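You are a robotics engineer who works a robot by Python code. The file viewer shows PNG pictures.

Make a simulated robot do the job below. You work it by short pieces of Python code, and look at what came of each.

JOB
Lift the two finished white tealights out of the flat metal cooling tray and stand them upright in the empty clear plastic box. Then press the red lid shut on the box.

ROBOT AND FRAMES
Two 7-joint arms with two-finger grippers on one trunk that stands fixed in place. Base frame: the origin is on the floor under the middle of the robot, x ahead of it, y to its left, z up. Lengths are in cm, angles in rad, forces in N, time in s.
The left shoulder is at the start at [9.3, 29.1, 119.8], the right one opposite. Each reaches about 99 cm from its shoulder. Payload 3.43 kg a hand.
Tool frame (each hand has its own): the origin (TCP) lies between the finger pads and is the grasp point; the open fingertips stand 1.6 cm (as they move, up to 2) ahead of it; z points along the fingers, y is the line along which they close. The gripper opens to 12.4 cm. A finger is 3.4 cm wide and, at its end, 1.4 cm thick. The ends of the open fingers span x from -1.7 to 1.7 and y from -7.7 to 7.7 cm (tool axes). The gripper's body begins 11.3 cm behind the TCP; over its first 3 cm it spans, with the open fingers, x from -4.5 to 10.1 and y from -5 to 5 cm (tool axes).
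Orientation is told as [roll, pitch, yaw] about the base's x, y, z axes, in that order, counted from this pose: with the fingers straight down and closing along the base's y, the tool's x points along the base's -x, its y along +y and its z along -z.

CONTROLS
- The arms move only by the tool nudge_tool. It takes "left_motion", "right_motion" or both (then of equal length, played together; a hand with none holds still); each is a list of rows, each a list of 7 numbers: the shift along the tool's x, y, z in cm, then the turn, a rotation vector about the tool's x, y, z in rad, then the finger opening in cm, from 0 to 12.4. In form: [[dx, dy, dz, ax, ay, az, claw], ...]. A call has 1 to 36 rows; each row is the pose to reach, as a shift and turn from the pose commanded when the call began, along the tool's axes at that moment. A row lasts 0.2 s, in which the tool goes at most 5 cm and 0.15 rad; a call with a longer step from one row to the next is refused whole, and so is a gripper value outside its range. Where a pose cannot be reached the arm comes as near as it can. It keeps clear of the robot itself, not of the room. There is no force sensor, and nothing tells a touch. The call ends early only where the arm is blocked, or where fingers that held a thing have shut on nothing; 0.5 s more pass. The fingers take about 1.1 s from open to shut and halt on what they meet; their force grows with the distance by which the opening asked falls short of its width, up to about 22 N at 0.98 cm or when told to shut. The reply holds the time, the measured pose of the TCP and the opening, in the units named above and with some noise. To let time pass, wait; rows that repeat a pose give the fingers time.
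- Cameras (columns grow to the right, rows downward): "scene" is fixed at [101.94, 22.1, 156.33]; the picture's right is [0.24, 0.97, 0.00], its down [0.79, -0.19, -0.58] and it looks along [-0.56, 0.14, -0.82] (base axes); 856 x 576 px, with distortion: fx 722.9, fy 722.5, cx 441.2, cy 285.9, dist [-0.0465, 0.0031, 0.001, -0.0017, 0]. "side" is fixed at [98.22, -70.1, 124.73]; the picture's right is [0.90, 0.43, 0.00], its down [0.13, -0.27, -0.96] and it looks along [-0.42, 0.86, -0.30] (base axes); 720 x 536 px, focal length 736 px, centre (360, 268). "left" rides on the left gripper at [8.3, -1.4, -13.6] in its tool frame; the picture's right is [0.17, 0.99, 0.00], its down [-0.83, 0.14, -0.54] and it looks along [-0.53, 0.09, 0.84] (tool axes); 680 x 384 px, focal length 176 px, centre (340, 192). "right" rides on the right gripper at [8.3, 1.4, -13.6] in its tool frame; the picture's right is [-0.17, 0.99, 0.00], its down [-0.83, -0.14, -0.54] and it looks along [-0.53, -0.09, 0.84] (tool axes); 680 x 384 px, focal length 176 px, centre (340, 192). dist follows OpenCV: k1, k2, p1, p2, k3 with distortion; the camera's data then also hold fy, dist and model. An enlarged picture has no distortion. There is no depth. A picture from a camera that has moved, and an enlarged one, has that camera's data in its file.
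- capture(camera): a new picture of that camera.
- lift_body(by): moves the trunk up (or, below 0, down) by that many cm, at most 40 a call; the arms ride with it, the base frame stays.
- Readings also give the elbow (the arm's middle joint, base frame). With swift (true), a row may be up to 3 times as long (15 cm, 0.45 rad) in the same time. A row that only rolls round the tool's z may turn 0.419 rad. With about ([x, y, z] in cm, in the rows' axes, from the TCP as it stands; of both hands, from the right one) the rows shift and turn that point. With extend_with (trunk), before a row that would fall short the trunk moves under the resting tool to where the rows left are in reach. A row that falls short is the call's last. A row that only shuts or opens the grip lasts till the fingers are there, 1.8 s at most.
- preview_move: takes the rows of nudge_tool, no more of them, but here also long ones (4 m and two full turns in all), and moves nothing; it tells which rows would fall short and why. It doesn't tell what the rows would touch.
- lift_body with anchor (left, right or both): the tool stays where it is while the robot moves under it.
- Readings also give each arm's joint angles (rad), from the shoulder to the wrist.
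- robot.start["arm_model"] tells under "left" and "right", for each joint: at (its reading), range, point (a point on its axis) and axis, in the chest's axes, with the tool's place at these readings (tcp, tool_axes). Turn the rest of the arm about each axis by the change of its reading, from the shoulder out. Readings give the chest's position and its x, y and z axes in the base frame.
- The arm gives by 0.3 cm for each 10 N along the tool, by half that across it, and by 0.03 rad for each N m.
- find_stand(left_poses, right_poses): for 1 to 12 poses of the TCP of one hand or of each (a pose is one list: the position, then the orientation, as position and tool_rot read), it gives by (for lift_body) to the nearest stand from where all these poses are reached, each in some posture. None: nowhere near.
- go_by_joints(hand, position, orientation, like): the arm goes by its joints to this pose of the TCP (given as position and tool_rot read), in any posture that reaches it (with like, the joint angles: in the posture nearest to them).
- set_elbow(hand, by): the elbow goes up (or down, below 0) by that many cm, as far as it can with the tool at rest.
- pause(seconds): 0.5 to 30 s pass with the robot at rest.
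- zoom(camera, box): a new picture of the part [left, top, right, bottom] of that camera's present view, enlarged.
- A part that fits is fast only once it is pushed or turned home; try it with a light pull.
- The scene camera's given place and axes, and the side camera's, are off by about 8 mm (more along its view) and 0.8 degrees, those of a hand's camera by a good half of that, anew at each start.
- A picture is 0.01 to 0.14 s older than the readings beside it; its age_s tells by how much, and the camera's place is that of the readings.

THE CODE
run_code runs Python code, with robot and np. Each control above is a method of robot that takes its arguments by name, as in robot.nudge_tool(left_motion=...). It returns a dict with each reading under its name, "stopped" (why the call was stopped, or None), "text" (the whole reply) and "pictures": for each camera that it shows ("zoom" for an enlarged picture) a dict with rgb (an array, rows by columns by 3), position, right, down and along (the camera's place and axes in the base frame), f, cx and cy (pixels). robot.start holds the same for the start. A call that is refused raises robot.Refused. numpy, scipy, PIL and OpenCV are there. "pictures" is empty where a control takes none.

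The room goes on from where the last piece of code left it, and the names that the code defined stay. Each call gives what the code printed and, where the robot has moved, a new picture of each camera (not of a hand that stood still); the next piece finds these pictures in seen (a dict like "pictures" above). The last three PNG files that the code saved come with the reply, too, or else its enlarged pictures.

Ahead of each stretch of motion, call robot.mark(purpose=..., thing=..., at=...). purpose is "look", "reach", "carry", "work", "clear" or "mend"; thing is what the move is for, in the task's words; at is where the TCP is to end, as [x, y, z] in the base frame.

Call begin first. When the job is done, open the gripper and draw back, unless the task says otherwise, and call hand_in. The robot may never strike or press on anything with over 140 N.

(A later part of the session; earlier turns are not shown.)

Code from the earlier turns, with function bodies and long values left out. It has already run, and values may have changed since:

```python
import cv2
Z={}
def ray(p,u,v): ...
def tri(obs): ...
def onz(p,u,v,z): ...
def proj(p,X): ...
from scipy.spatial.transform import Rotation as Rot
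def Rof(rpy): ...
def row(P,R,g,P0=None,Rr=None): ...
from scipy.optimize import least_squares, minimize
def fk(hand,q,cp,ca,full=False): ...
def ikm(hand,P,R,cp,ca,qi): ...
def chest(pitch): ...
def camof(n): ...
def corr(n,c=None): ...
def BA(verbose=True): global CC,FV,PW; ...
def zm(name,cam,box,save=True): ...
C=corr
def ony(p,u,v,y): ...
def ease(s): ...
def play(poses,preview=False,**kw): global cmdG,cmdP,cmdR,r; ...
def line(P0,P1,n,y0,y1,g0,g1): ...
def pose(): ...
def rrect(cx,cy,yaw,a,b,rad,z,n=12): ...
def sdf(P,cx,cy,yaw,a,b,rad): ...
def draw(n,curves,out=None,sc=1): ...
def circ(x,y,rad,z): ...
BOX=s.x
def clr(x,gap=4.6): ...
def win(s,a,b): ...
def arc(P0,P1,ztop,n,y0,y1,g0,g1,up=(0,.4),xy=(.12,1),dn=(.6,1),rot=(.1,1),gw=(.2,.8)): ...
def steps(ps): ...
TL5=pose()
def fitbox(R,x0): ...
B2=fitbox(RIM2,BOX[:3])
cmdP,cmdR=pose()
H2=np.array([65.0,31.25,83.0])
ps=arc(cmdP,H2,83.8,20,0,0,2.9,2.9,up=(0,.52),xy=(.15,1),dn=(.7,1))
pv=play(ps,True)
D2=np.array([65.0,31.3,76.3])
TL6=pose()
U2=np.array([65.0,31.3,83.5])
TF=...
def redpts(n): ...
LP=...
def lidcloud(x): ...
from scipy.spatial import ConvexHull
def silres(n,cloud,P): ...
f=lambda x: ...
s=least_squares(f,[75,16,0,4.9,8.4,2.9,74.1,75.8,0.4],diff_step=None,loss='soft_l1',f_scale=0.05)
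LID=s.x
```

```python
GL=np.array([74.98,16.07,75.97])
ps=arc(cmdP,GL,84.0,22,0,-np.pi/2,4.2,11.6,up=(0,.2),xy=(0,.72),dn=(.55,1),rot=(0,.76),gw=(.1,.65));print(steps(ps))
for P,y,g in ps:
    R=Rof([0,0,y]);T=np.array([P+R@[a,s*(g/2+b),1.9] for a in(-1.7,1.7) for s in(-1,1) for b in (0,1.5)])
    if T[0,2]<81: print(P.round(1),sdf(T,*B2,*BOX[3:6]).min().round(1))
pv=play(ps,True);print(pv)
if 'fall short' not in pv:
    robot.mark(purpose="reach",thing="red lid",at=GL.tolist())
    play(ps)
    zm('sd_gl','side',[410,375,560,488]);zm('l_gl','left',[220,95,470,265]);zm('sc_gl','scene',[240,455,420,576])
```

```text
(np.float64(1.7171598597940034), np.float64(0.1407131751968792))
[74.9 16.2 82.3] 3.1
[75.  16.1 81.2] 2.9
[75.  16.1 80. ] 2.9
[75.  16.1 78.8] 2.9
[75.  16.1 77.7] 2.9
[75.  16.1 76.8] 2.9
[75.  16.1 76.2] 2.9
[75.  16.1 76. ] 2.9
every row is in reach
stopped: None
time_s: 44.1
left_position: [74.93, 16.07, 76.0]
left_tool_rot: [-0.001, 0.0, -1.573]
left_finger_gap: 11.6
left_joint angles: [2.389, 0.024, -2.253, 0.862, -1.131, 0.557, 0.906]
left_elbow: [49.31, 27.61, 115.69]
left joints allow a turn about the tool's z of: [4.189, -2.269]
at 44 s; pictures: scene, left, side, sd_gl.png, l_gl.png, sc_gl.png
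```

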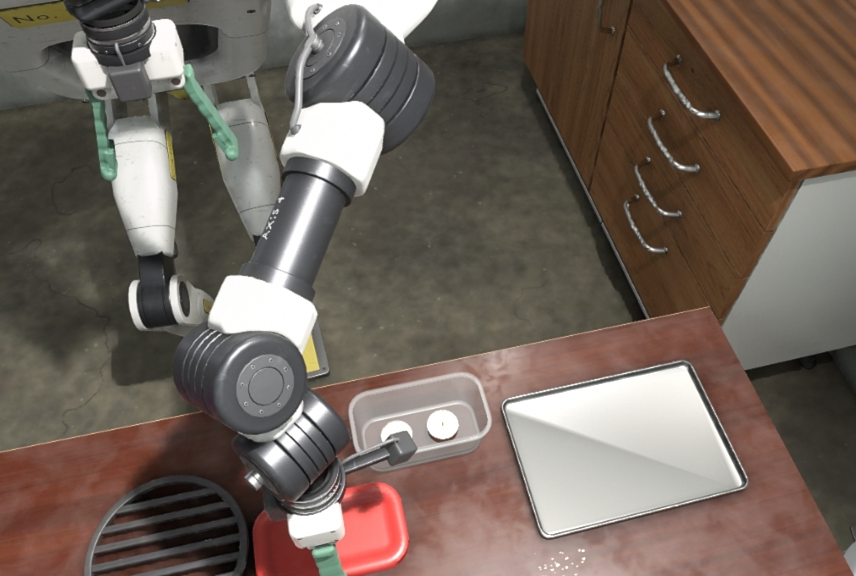

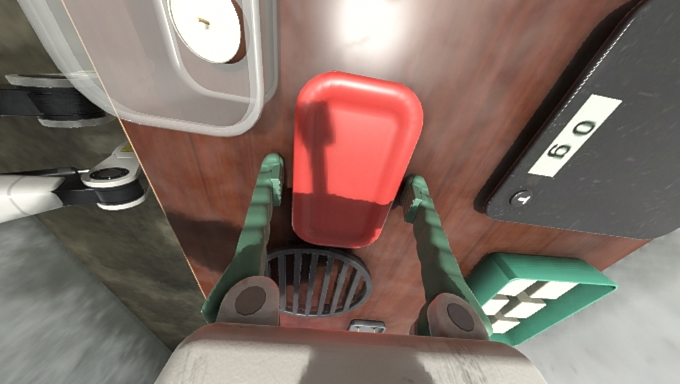

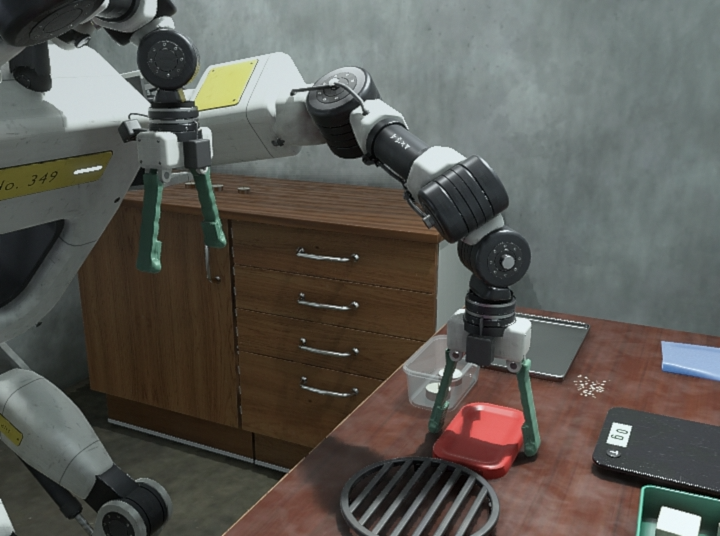

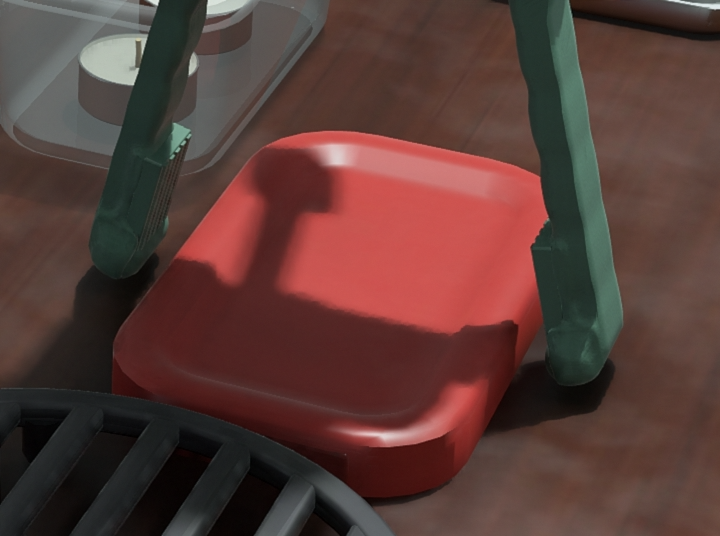

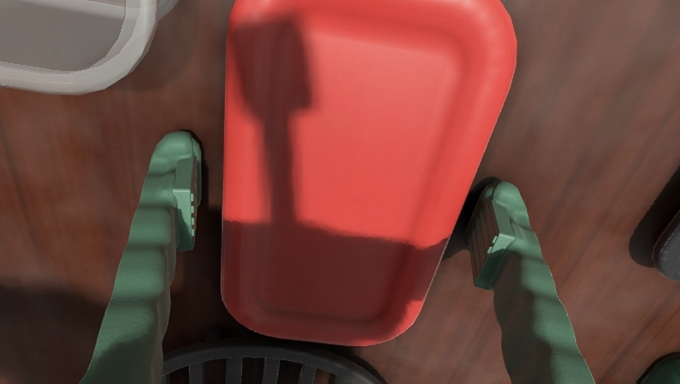

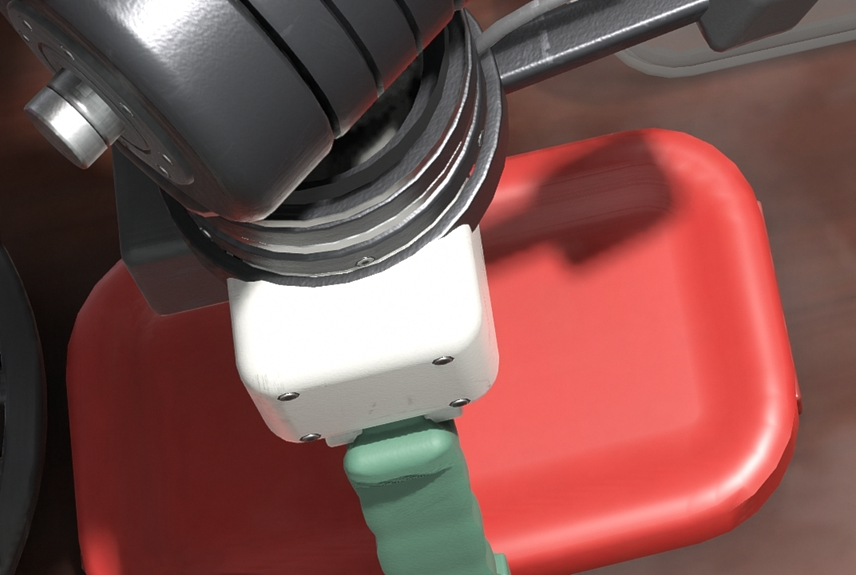

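```python
TL7=pose()
TF+=[('scl',-1,1,TL7,'sc_gl',310,437),('scl',1,1,TL7,'sc_gl',460,403),('scu',-1,1,TL7,'sc_gl',288,397),('scu',1,1,TL7,'sc_gl',443,360)]
zm('l_gl0','left',[180,62,520,254],False)
GL2=GL-[0,0,0.12]
play([(GL2,-np.pi/2,10.4),(GL2,-np.pi/2,8.8)])
zm('sd_hl','side',[410,375,560,488]);zm('l_hl','left',[180,62,520,254])
draw('l_hl',[rrect(*LID[:6],LID[7]-LID[8])],sc=2)
```

```text
stopped: None
time_s: 44.8
left_position: [74.82, 15.95, 75.92]
left_tool_rot: [-0.001, 0.0, -1.573]
left_finger_gap: 9.75
left_joint angles: [2.386, 0.023, -2.253, 0.862, -1.129, 0.557, 0.906]
left_elbow: [49.31, 27.61, 115.69]
left joints allow a turn about the tool's z of: [4.189, -2.269]
at 45 s; pictures: scene, left, side, sd_hl.png, l_hl.png, ov_l_hl.png
```

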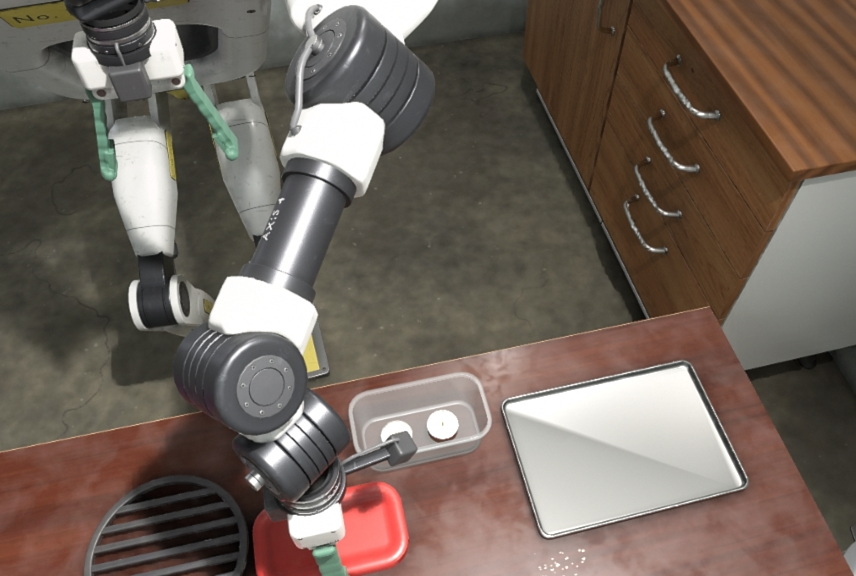

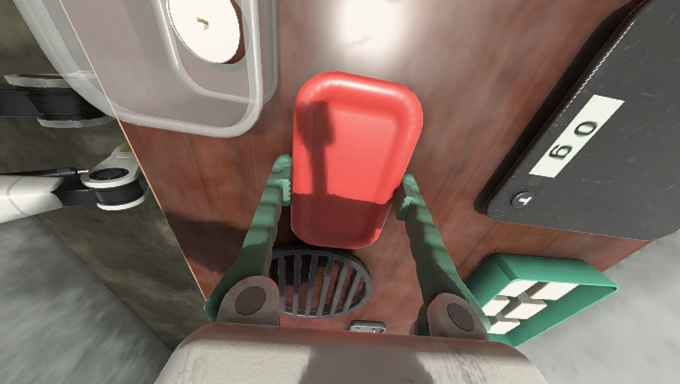

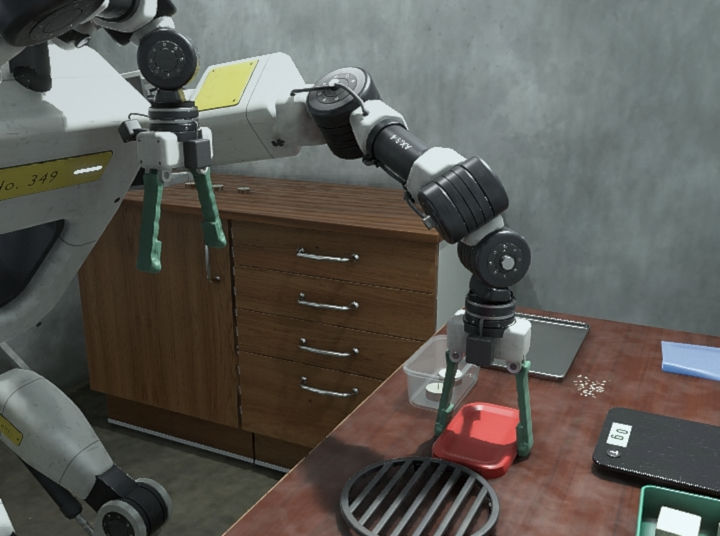

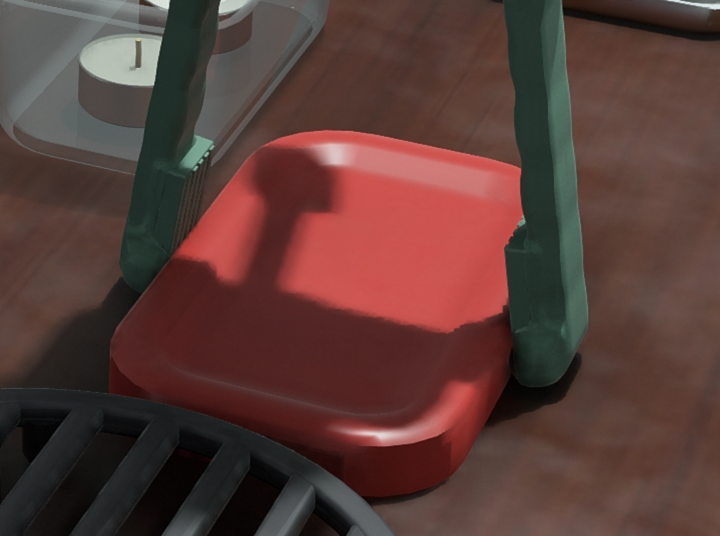

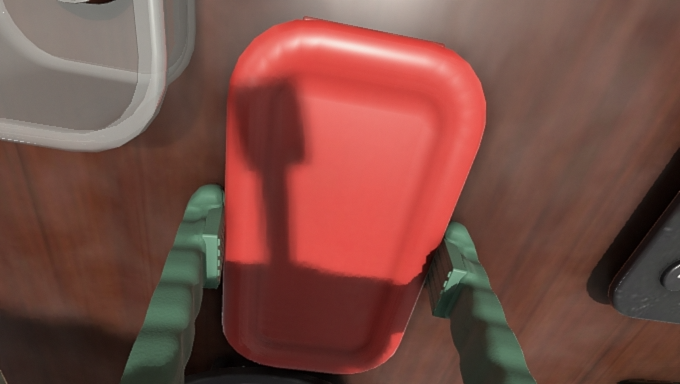

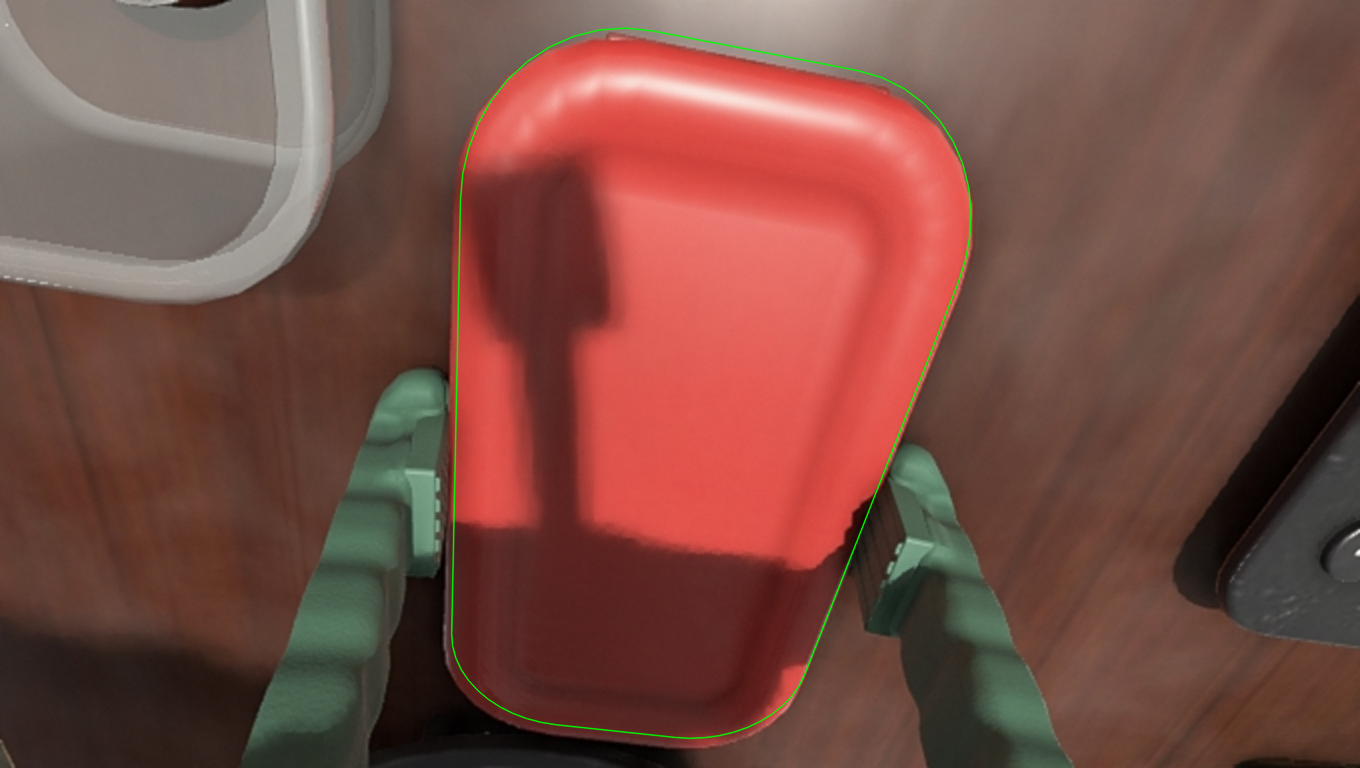

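```python
HL=np.array([65.02,28.58,82.6])
ps=arc(cmdP,HL,83.8,22,-np.pi/2,-np.pi/2,8.8,8.8,up=(0,.5),xy=(.37,.95),dn=(.72,1));print(steps(ps))
ps=[(P+np.array([0.5,0,0])*np.sin(np.pi*min(1,(i+1)/12))**2,y,g) for i,(P,y,g) in enumerate(ps)]
print(np.array([p[0] for p in ps])[5:13])
pv=play(ps,True);print(pv)
if 'fall short' not in pv:
    robot.mark(purpose="carry",thing="red lid, onto the clear plastic box",at=[65.0,28.6,81.0])
    play(ps)
    zm('sd_ol','side',[385,310,510,417]);zm('l_ol','left',[180,62,520,254]);zm('sc_ol','scene',[335,350,515,490])
```

```text
(np.float64(1.8759146787093333), np.float64(0.0))
[[75.48  16.07  80.366]
 [75.447 16.07  81.411]
 [75.355 16.07  82.349]
 [75.1   16.233 83.107]
 [74.532 16.79  83.615]
 [73.737 17.674 83.8  ]
 [72.797 18.812 83.8  ]
 [71.746 20.132 83.8  ]]
every row is in reach
stopped: None
time_s: 49.6
left_position: [64.99, 28.59, 82.72]
left_tool_rot: [-0.001, 0.0, -1.573]
left_finger_gap: 9.75
left_joint angles: [2.609, 0.515, -2.136, 1.56, -1.208, 0.34, 1.012]
left_elbow: [43.92, 45.65, 122.75]
left joints allow a turn about the tool's z of: [4.189, -2.094]
at 50 s; pictures: scene, left, side, sd_ol.png, l_ol.png, sc_ol.png
```

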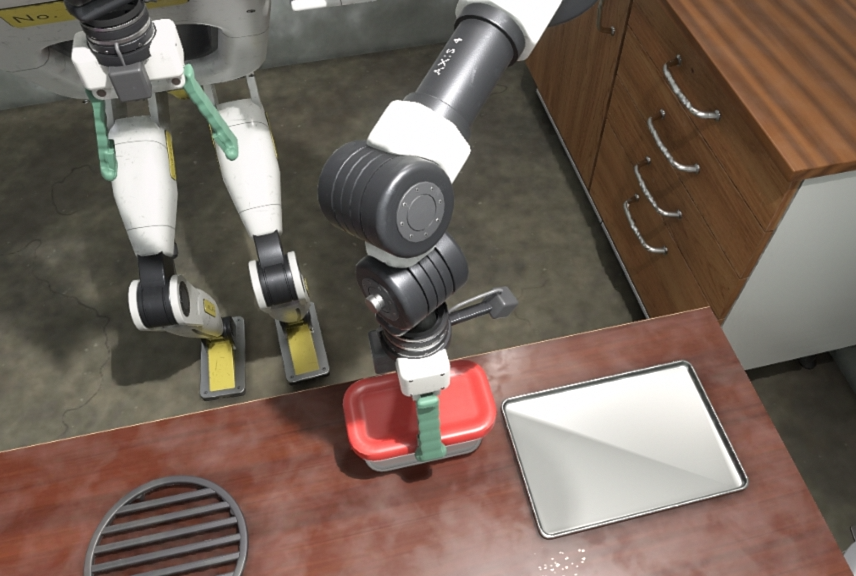

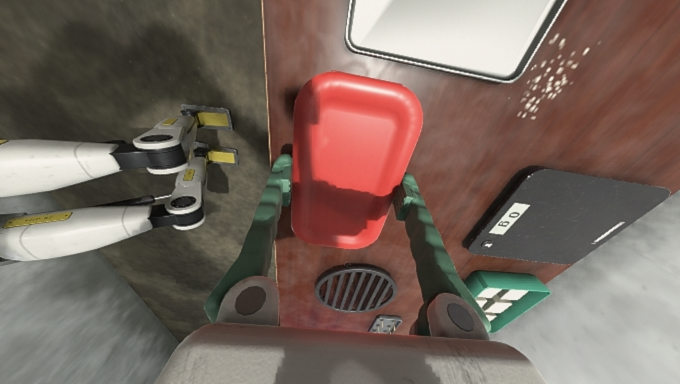

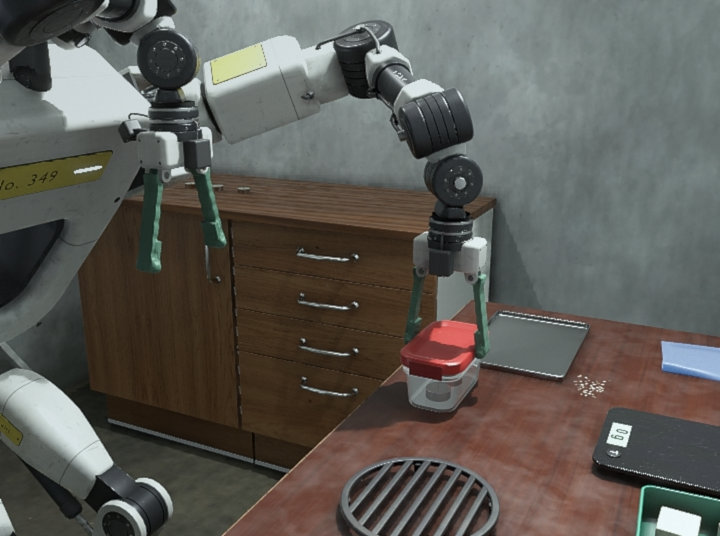

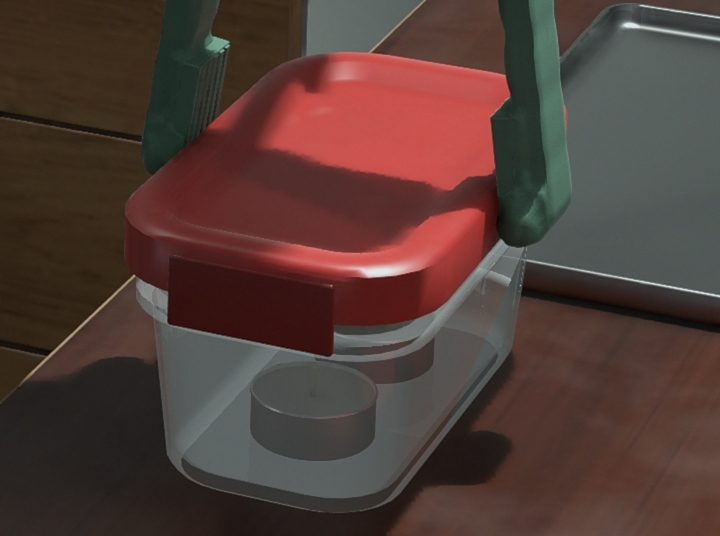

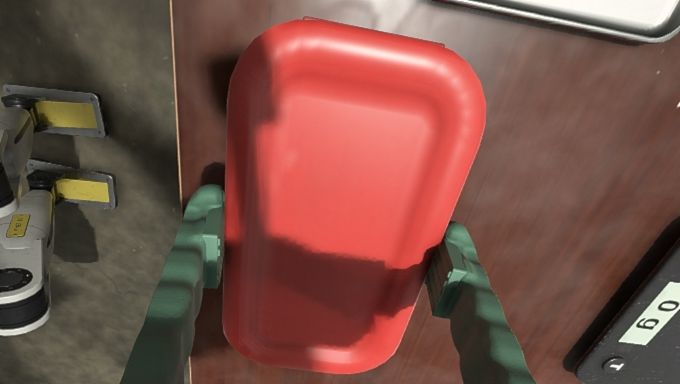

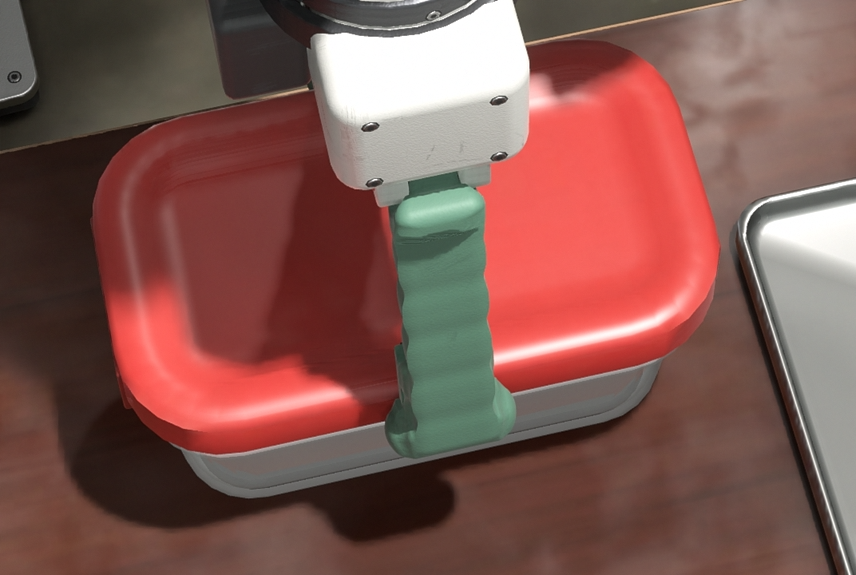

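```python
TL8=pose()
TF+=[('scl',-1,1,TL8,'sc_ol',374,182),('scl',1,1,TL8,'sc_ol',499,156.5),('scu',-1,1,TL8,'sc_ol',370,126.5),('scu',1,1,TL8,'sc_ol',499,100.5)]
LP2={'sc_ol':[(180,115),(220,107),(550,43),(600,41),(640,60),(670,95),(719,255),(712,300),(690,340),(650,361),(560,379),(350,425),(260,448),(200,455),(160,438),(130,402),(92,215),(100,178),(125,144)],
'sd_ol':[(140,186),(165,161),(235,100),(275,66),(330,53),(400,56),(480,70),(125,215),(125,255),(145,280),(350,326),(400,323),(435,308),(480,258)]}
def lidpose(x):
    c=lidcloud([0,0,0,*LID[3:6],0,LID[7]-LID[6],LID[8]])
    return Rot.from_rotvec(x[3:6]).apply(c)+x[:3]
def fitlid(LPs,x0):
    f=lambda x:np.concatenate([silres(n,lidpose(x),P) for n,P in LPs.items()])
    s=least_squares(f,x0,loss='soft_l1',f_scale=0.05);print('lid',s.x,'rms',s.fun.std().round(3));return s.x
LO=fitlid(LP2,[65,28.6,80.8,0,0,0])
# box silhouette (first place), both fixed cameras
BP={'sc_box':[(220,160),(400,121),(560,88),(131,260),(150,375),(680,160),(712,265),(150,193),(650,108),(610,86),(708,322),(170,420),(270,493),(450,457),(620,420),(655,395),(225,482)],
'sd_box':[(130,222),(200,154),(265,92),(400,70),(520,92),(330,66),(560,107),(295,73),(114,250),(579,135),(140,350),(148,430),(540,290),(200,479),(300,499),(350,502),(400,490),(460,425),(520,345),(165,461)]}
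def boxcloud(x):
    cx,cy,yaw,a,b,rad,z1,a0,b0,r0,z0=x
    return np.concatenate([lidcloud([cx,cy,yaw,a,b,rad,z1-0.65,z1,0.25]),rrect(cx,cy,yaw,a0-0.3,b0-0.3,r0-0.3,z0),rrect(cx,cy,yaw,a0-0.09,b0-0.09,r0-0.09,z0+0.1),rrect(cx,cy,yaw,a0,b0,r0,z0+0.35)])
f=lambda x:np.concatenate([silres(n,boxcloud(x),P) for n,P in BP.items()])
s=least_squares(f,[65,29,0,4.5,8.05,2.6,80.1,3.7,7.2,2.2,74.05],loss='soft_l1',f_scale=0.03);BX=s.x;print(BX,s.fun.round(2))
BP2={'sc_u2':[(115,300),(132,400),(699,305),(122,256),(180,210),(260,192),(690,370),(255,539),(430,502),(610,462),(645,438),(210,526),(155,467)],
'sc_ol':[(255,497),(350,480),(560,431),(610,421),(645,395),(210,485)],'sd_ol':[(220,494),(290,508),(340,513),(385,503),(440,440),(500,365),(185,478)]}
def fitbx(BPs):
    f=lambda x:np.concatenate([silres(n,boxcloud(np.r_[x,BX[3:]]),P) for n,P in BPs.items()])
    s=least_squares(f,B2,loss='soft_l1',f_scale=0.03);print('box',s.x,s.fun.round(2));return s.x
B3=fitbx(BP2)
for n in ['sc_ol','sd_ol']: draw(n,[lidpose(LO)[:48],lidpose(LO)[48:96],rrect(*B3,*BX[3:6],BX[6]-0.65),rrect(*B3,*(BX[7:10]-0.09),BX[10]+0.1)])
```

```text
lid [65.006 28.543 80.806 -0.003  0.004 -0.002] rms 0.05
[65.013 28.989  0.001  4.506  8.067  2.596 80.137  3.712  7.391  2.657 74.092] [ 0.    0.04  0.03 -0.    0.04 -0.01 -0.01  0.05 -0.02  0.04  0.03 -0.07 -0.06 -0.03  0.04  0.    0.02 -0.06 -0.03 -0.02  0.03 -0.    0.   -0.01
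 -0.02 -0.01  0.01 -0.21  0.01 -0.05  0.02 -0.03 -0.01  0.    0.06  0.01  0.01]
box [65.001 28.561 -0.   ] [ 0.02  0.02  0.06  0.04 -0.02 -0.01 -0.01  0.01 -0.02  0.04  0.07  0.04 -0.03 -0.02  0.   -0.05  0.03  0.03  0.03  0.04 -0.01  0.01 -0.02 -0.1
 -0.06 -0.01]
at 50 s; pictures: ov_sc_ol.png, ov_sd_ol.png
```

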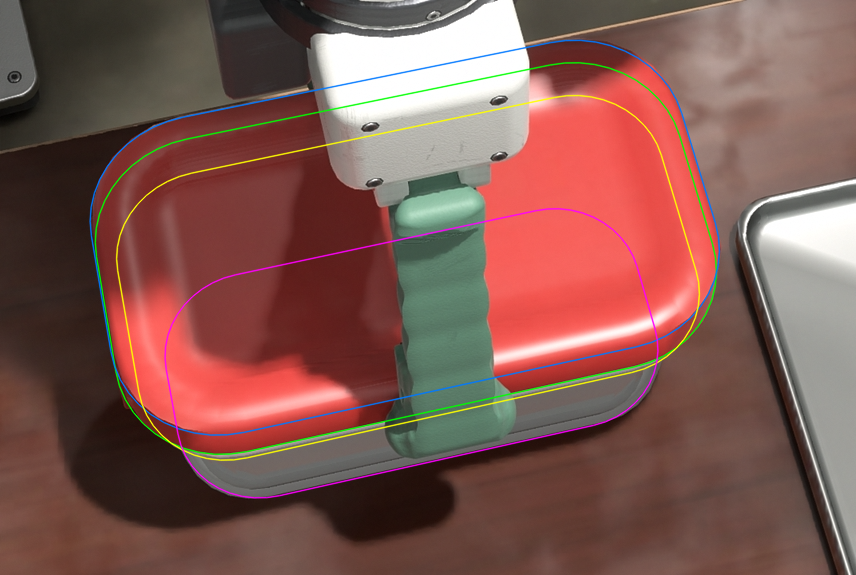

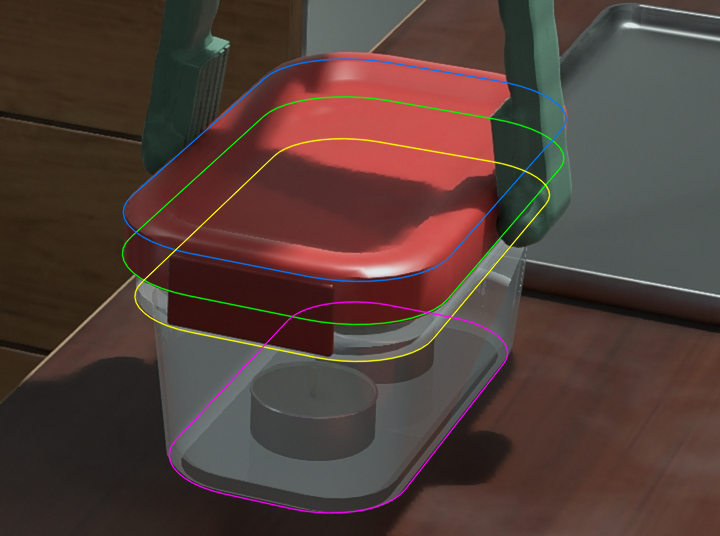

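```python
DL=np.array([65.02,28.6,80.6])
play(line(cmdP,DL,7,-np.pi/2,-np.pi/2,8.8,8.8))
zm('sd_dl','side',[385,310,510,417]);zm('l_dl','left',[180,62,520,254]);zm('sc_dl','scene',[335,350,515,490])
```

```text
stopped: None
time_s: 51.1
left_position: [64.93, 28.76, 81.06]
left_tool_rot: [-0.001, 0.0, -1.573]
left_finger_gap: 9.75
left_joint angles: [2.588, 0.51, -2.155, 1.559, -1.176, 0.325, 1.018]
left_elbow: [44.37, 45.38, 122.13]
left joints allow a turn about the tool's z of: [4.189, -2.094]
at 51 s; pictures: scene, left, side, sd_dl.png, l_dl.png, sc_dl.png
```

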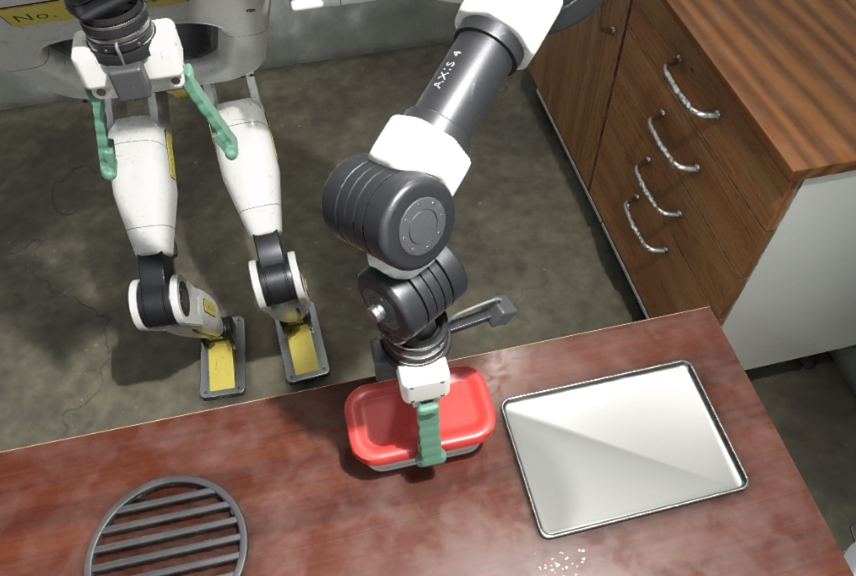

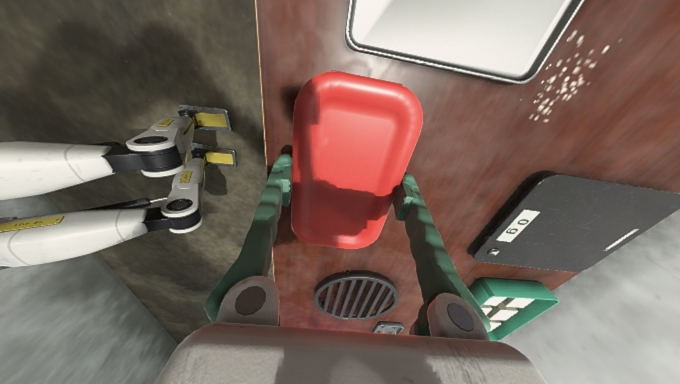

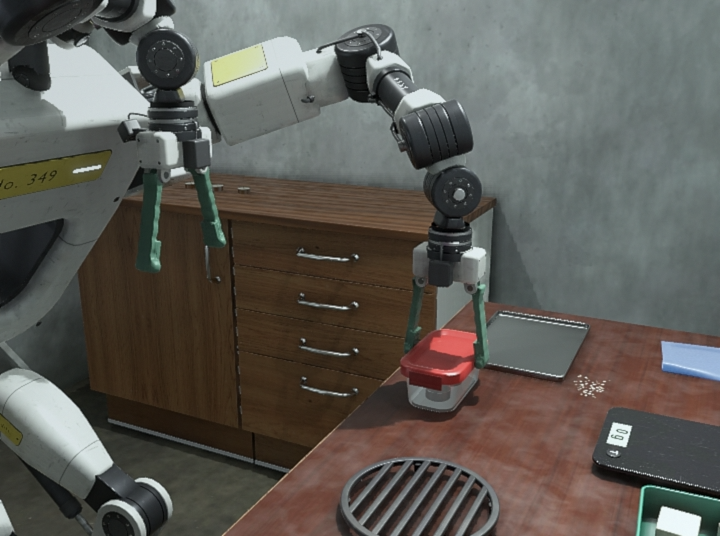

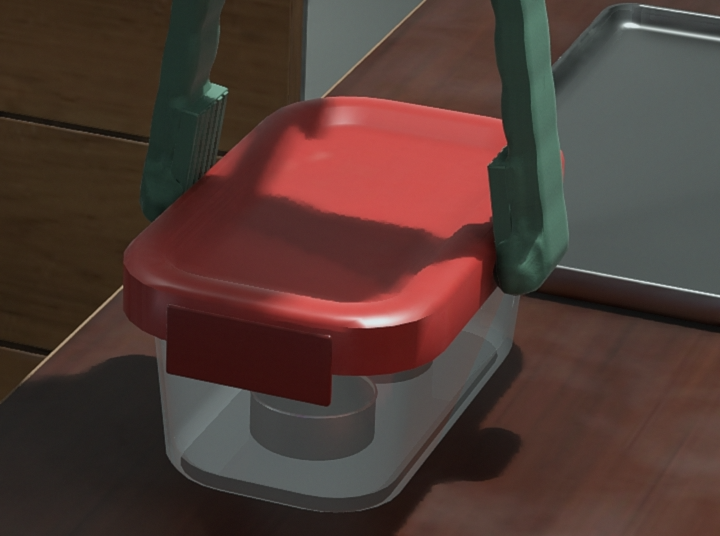

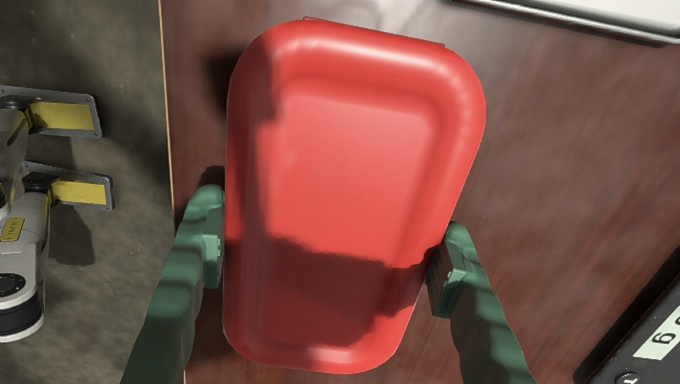

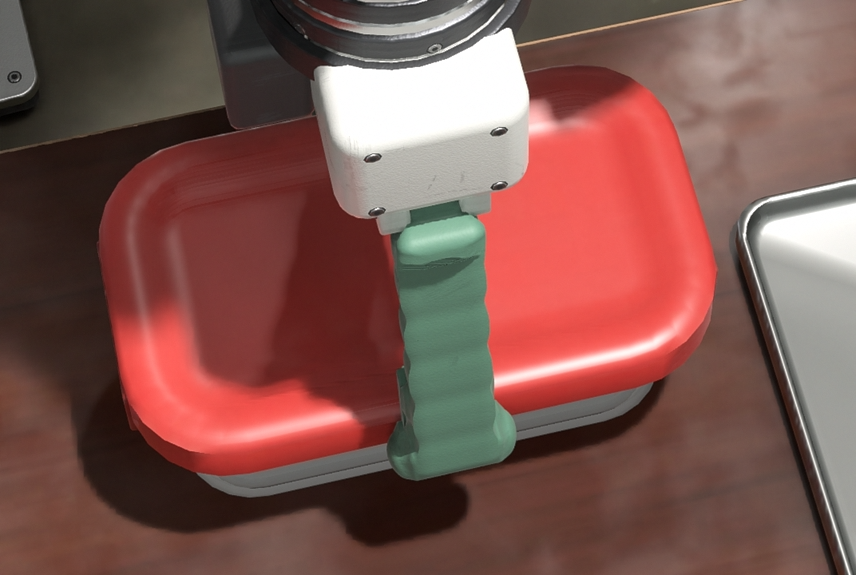

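```python
PL=np.array([65.02,28.6,79.45])
robot.mark(purpose="work",thing="red lid, pressed shut on the box",at=[65.0,28.6,80.8])
play(line(cmdP,PL,6,-np.pi/2,-np.pi/2,8.4,8.4))
zm('sd_pl','side',[385,310,510,417]);zm('l_pl','left',[180,62,520,254]);zm('sc_pl','scene',[335,350,515,490])
def shift(a,b,box):
    x0,y0,x1,y1=box;m=25
    A=Z[a]['rgb'][y0:y1,x0:x1];B=Z[b]['rgb'][y0-m:y1+m,x0-m:x1+m]
    c=cv2.matchTemplate(B,A,cv2.TM_CCOEFF_NORMED);j,i=np.unravel_index(c.argmax(),c.shape)
    sub=lambda l,m_,r_:0.5*(l-r_)/(l-2*m_+r_)
    try: return round(float(i-m+sub(c[j,i-1],c[j,i],c[j,i+1])),1),round(float(j-m+sub(c[j-1,i],c[j,i],c[j+1,i])),1),round(float(c.max()),2)
    except IndexError: return i-m,j-m,c.max()
print('near end',shift('sd_dl','sd_pl',(300,305,440,365)),'far end',shift('sd_dl','sd_pl',(310,85,460,135)),'box',shift('sd_dl','sd_pl',(160,465,420,510)))
```

```text
stopped: None
time_s: 52.6
left_position: [65.11, 28.58, 80.97]
left_tool_rot: [0.004, 0.0, -1.57]
left_finger_gap: 9.75
left_joint angles: [2.58, 0.51, -2.152, 1.55, -1.175, 0.319, 1.012]
left_elbow: [44.35, 45.23, 122.16]
left joints allow a turn about the tool's z of: [4.189, -2.094]
near end (1.0, 4.0, 1.0) far end (-2.1, 2.9, 0.99) box (0.9, 0.6, 0.99)
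at 53 s; pictures: scene, side, sd_pl.png, l_pl.png, sc_pl.png
```

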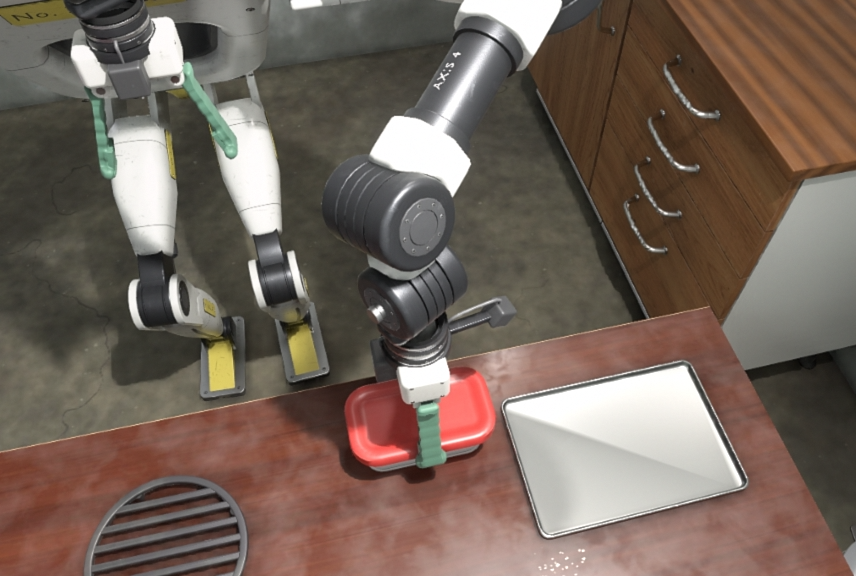

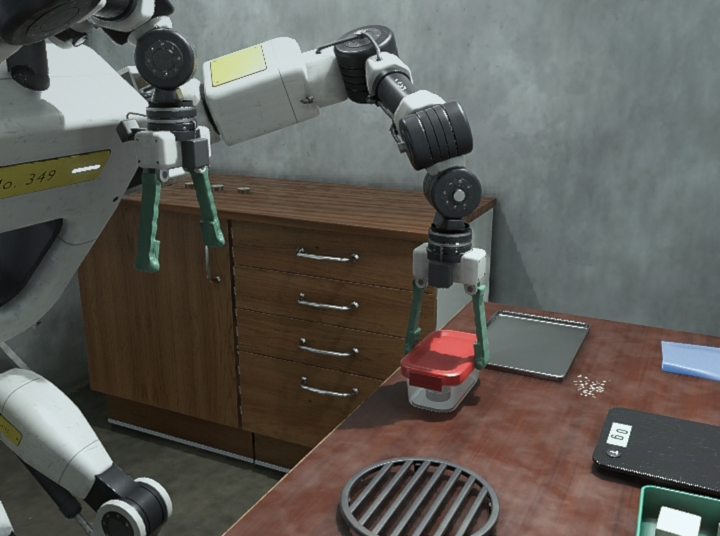

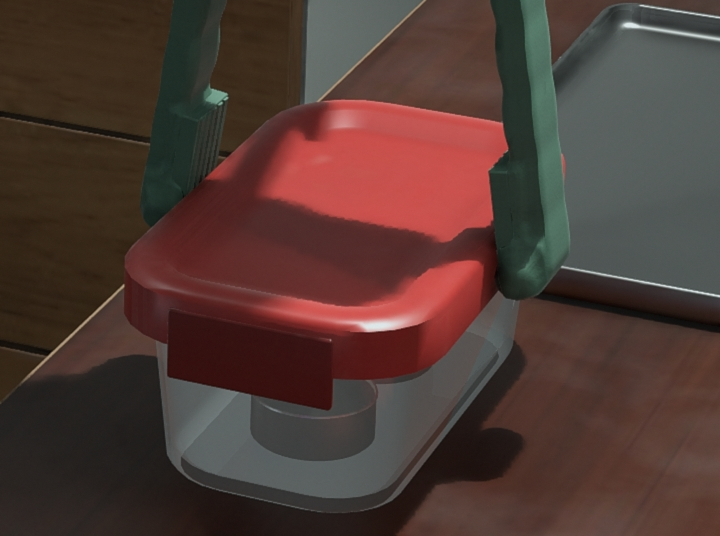

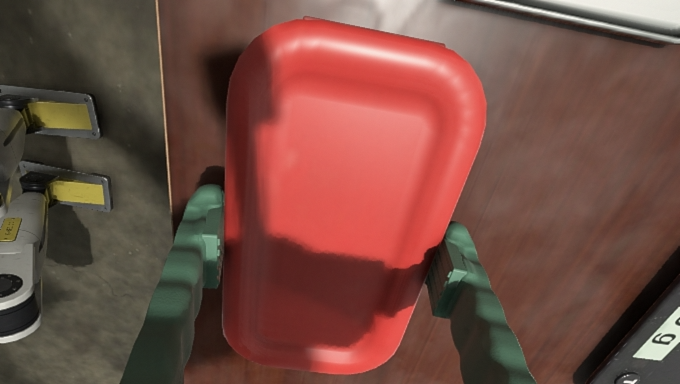

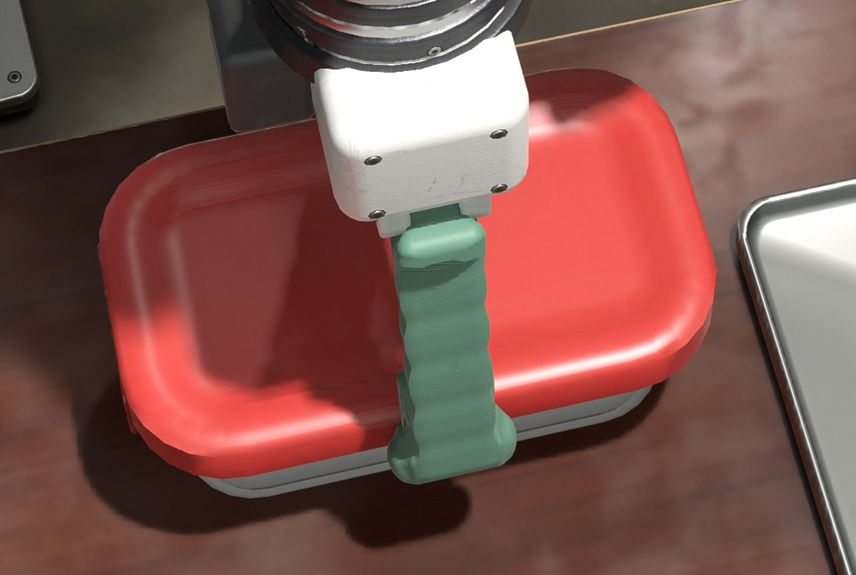

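```python
UL=np.array([65.02,28.6,81.55])
robot.mark(purpose="work",thing="red lid, light pull to check that it holds",at=UL.tolist())
play(line(cmdP,UL,5,-np.pi/2,-np.pi/2,8.4,8.4))
zm('sd_ul','side',[385,310,510,417]);zm('sc_ul','scene',[335,350,515,490]);zm('r_ul','right',[395,200,505,262])
print('near end',shift('sd_pl','sd_ul',(300,305,440,365)),'far end',shift('sd_pl','sd_ul',(310,85,460,135)),'box',shift('sd_pl','sd_ul',(160,465,420,510)),'tealight',shift('sd_pl','sd_ul',(240,415,385,465)))
```

```text
stopped: None
time_s: 53.8
left_position: [65.04, 28.66, 81.53]
left_tool_rot: [-0.001, 0.001, -1.572]
left_finger_gap: 9.75
left_joint angles: [2.592, 0.513, -2.143, 1.559, -1.192, 0.326, 1.012]
left_elbow: [44.45, 45.58, 122.33]
left joints allow a turn about the tool's z of: [4.189, -2.094]
near end (2.5, -20.7, 1.0) far end (3.5, -18.9, 0.95) box (2.9, -5.4, 0.88) tealight (1.3, -19.9, 0.99)
at 54 s; pictures: scene, left, side, sd_ul.png, sc_ul.png, r_ul.png
```

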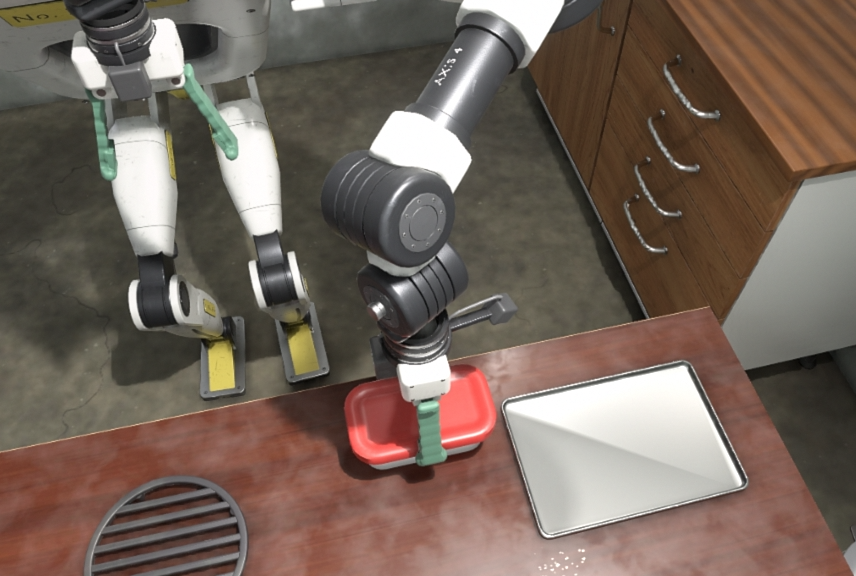

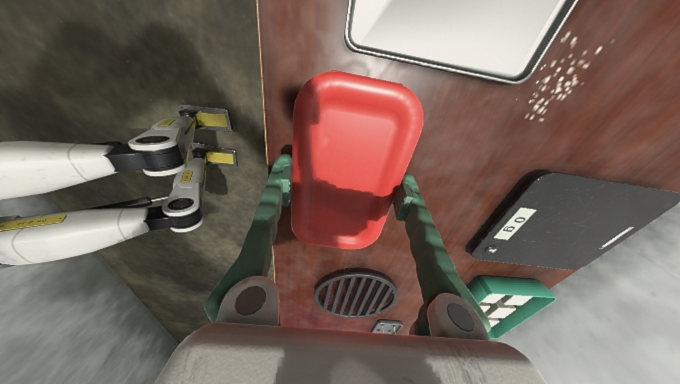

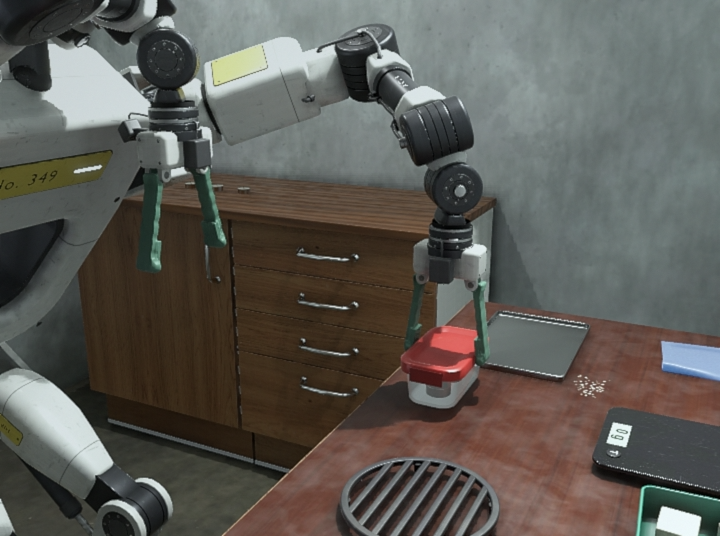

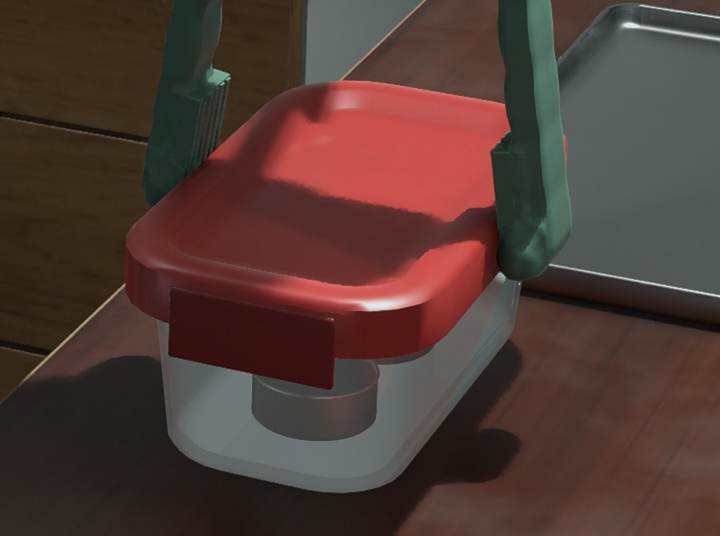

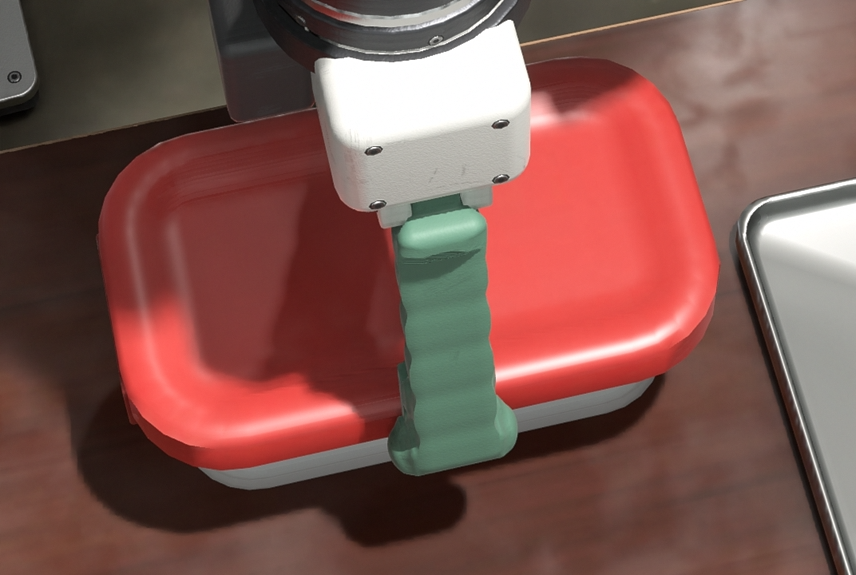

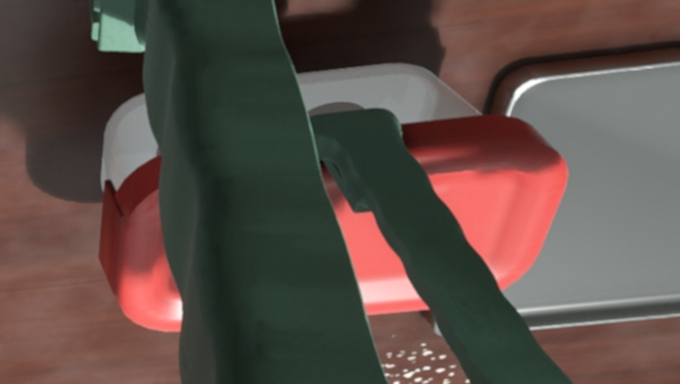

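```python
SL=np.array([65.02,28.6,80.8])
robot.mark(purpose="carry",thing="shut plastic box, back down on the table",at=[65.0,28.6,80.95])
play(line(cmdP,SL,3,-np.pi/2,-np.pi/2,8.4,8.4))
END=np.array([59.0,33.0,94.0])
ps=[(SL,-np.pi/2,12.0)]+arc(SL,END,94.0,10,-np.pi/2,-np.pi/2,12.0,12.0,up=(0,1),xy=(.35,1),dn=(.9,1))
pv=play(ps,True);print(pv)
if 'fall short' not in pv:
    robot.mark(purpose="clear",thing="red lid on the shut box",at=END.tolist())
    play(ps)
    zm('sd_end','side',[385,310,510,417]);zm('sc_end','scene',[335,350,515,490]);zm('l_end','left',[300,90,480,200])
    print('near end',shift('sd_pl','sd_end',(300,305,440,365)),'far end',shift('sd_pl','sd_end',(310,85,460,135)),'tealight',shift('sd_pl','sd_end',(240,415,385,465)))
```

```text
stopped: None
time_s: 54.7
left_position: [65.1, 28.55, 81.02]
left_tool_rot: [0.001, -0.002, -1.572]
left_finger_gap: 9.75
left_joint angles: [2.58, 0.513, -2.142, 1.557, -1.183, 0.314, 1.014]
left_elbow: [44.06, 45.82, 121.98]
left joints allow a turn about the tool's z of: [4.189, -2.094]
every row is in reach
stopped: None
time_s: 57.7
left_position: [59.08, 32.91, 94.0]
left_tool_rot: [0.001, -0.002, -1.572]
left_finger_gap: 11.94
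left_joint angles: [2.868, 0.679, -2.107, 1.78, -1.368, 0.456, 1.011]
left_elbow: [36.97, 51.22, 129.23]
left joints allow a turn about the tool's z of: [4.014, -1.92]
near end (1.0, 0.0, 1.0) far end (-0.2, -0.0, 0.87) tealight (1.0, 0.2, 0.99)
at 58 s; pictures: scene, left, side, sd_end.png, sc_end.png, l_end.png
```

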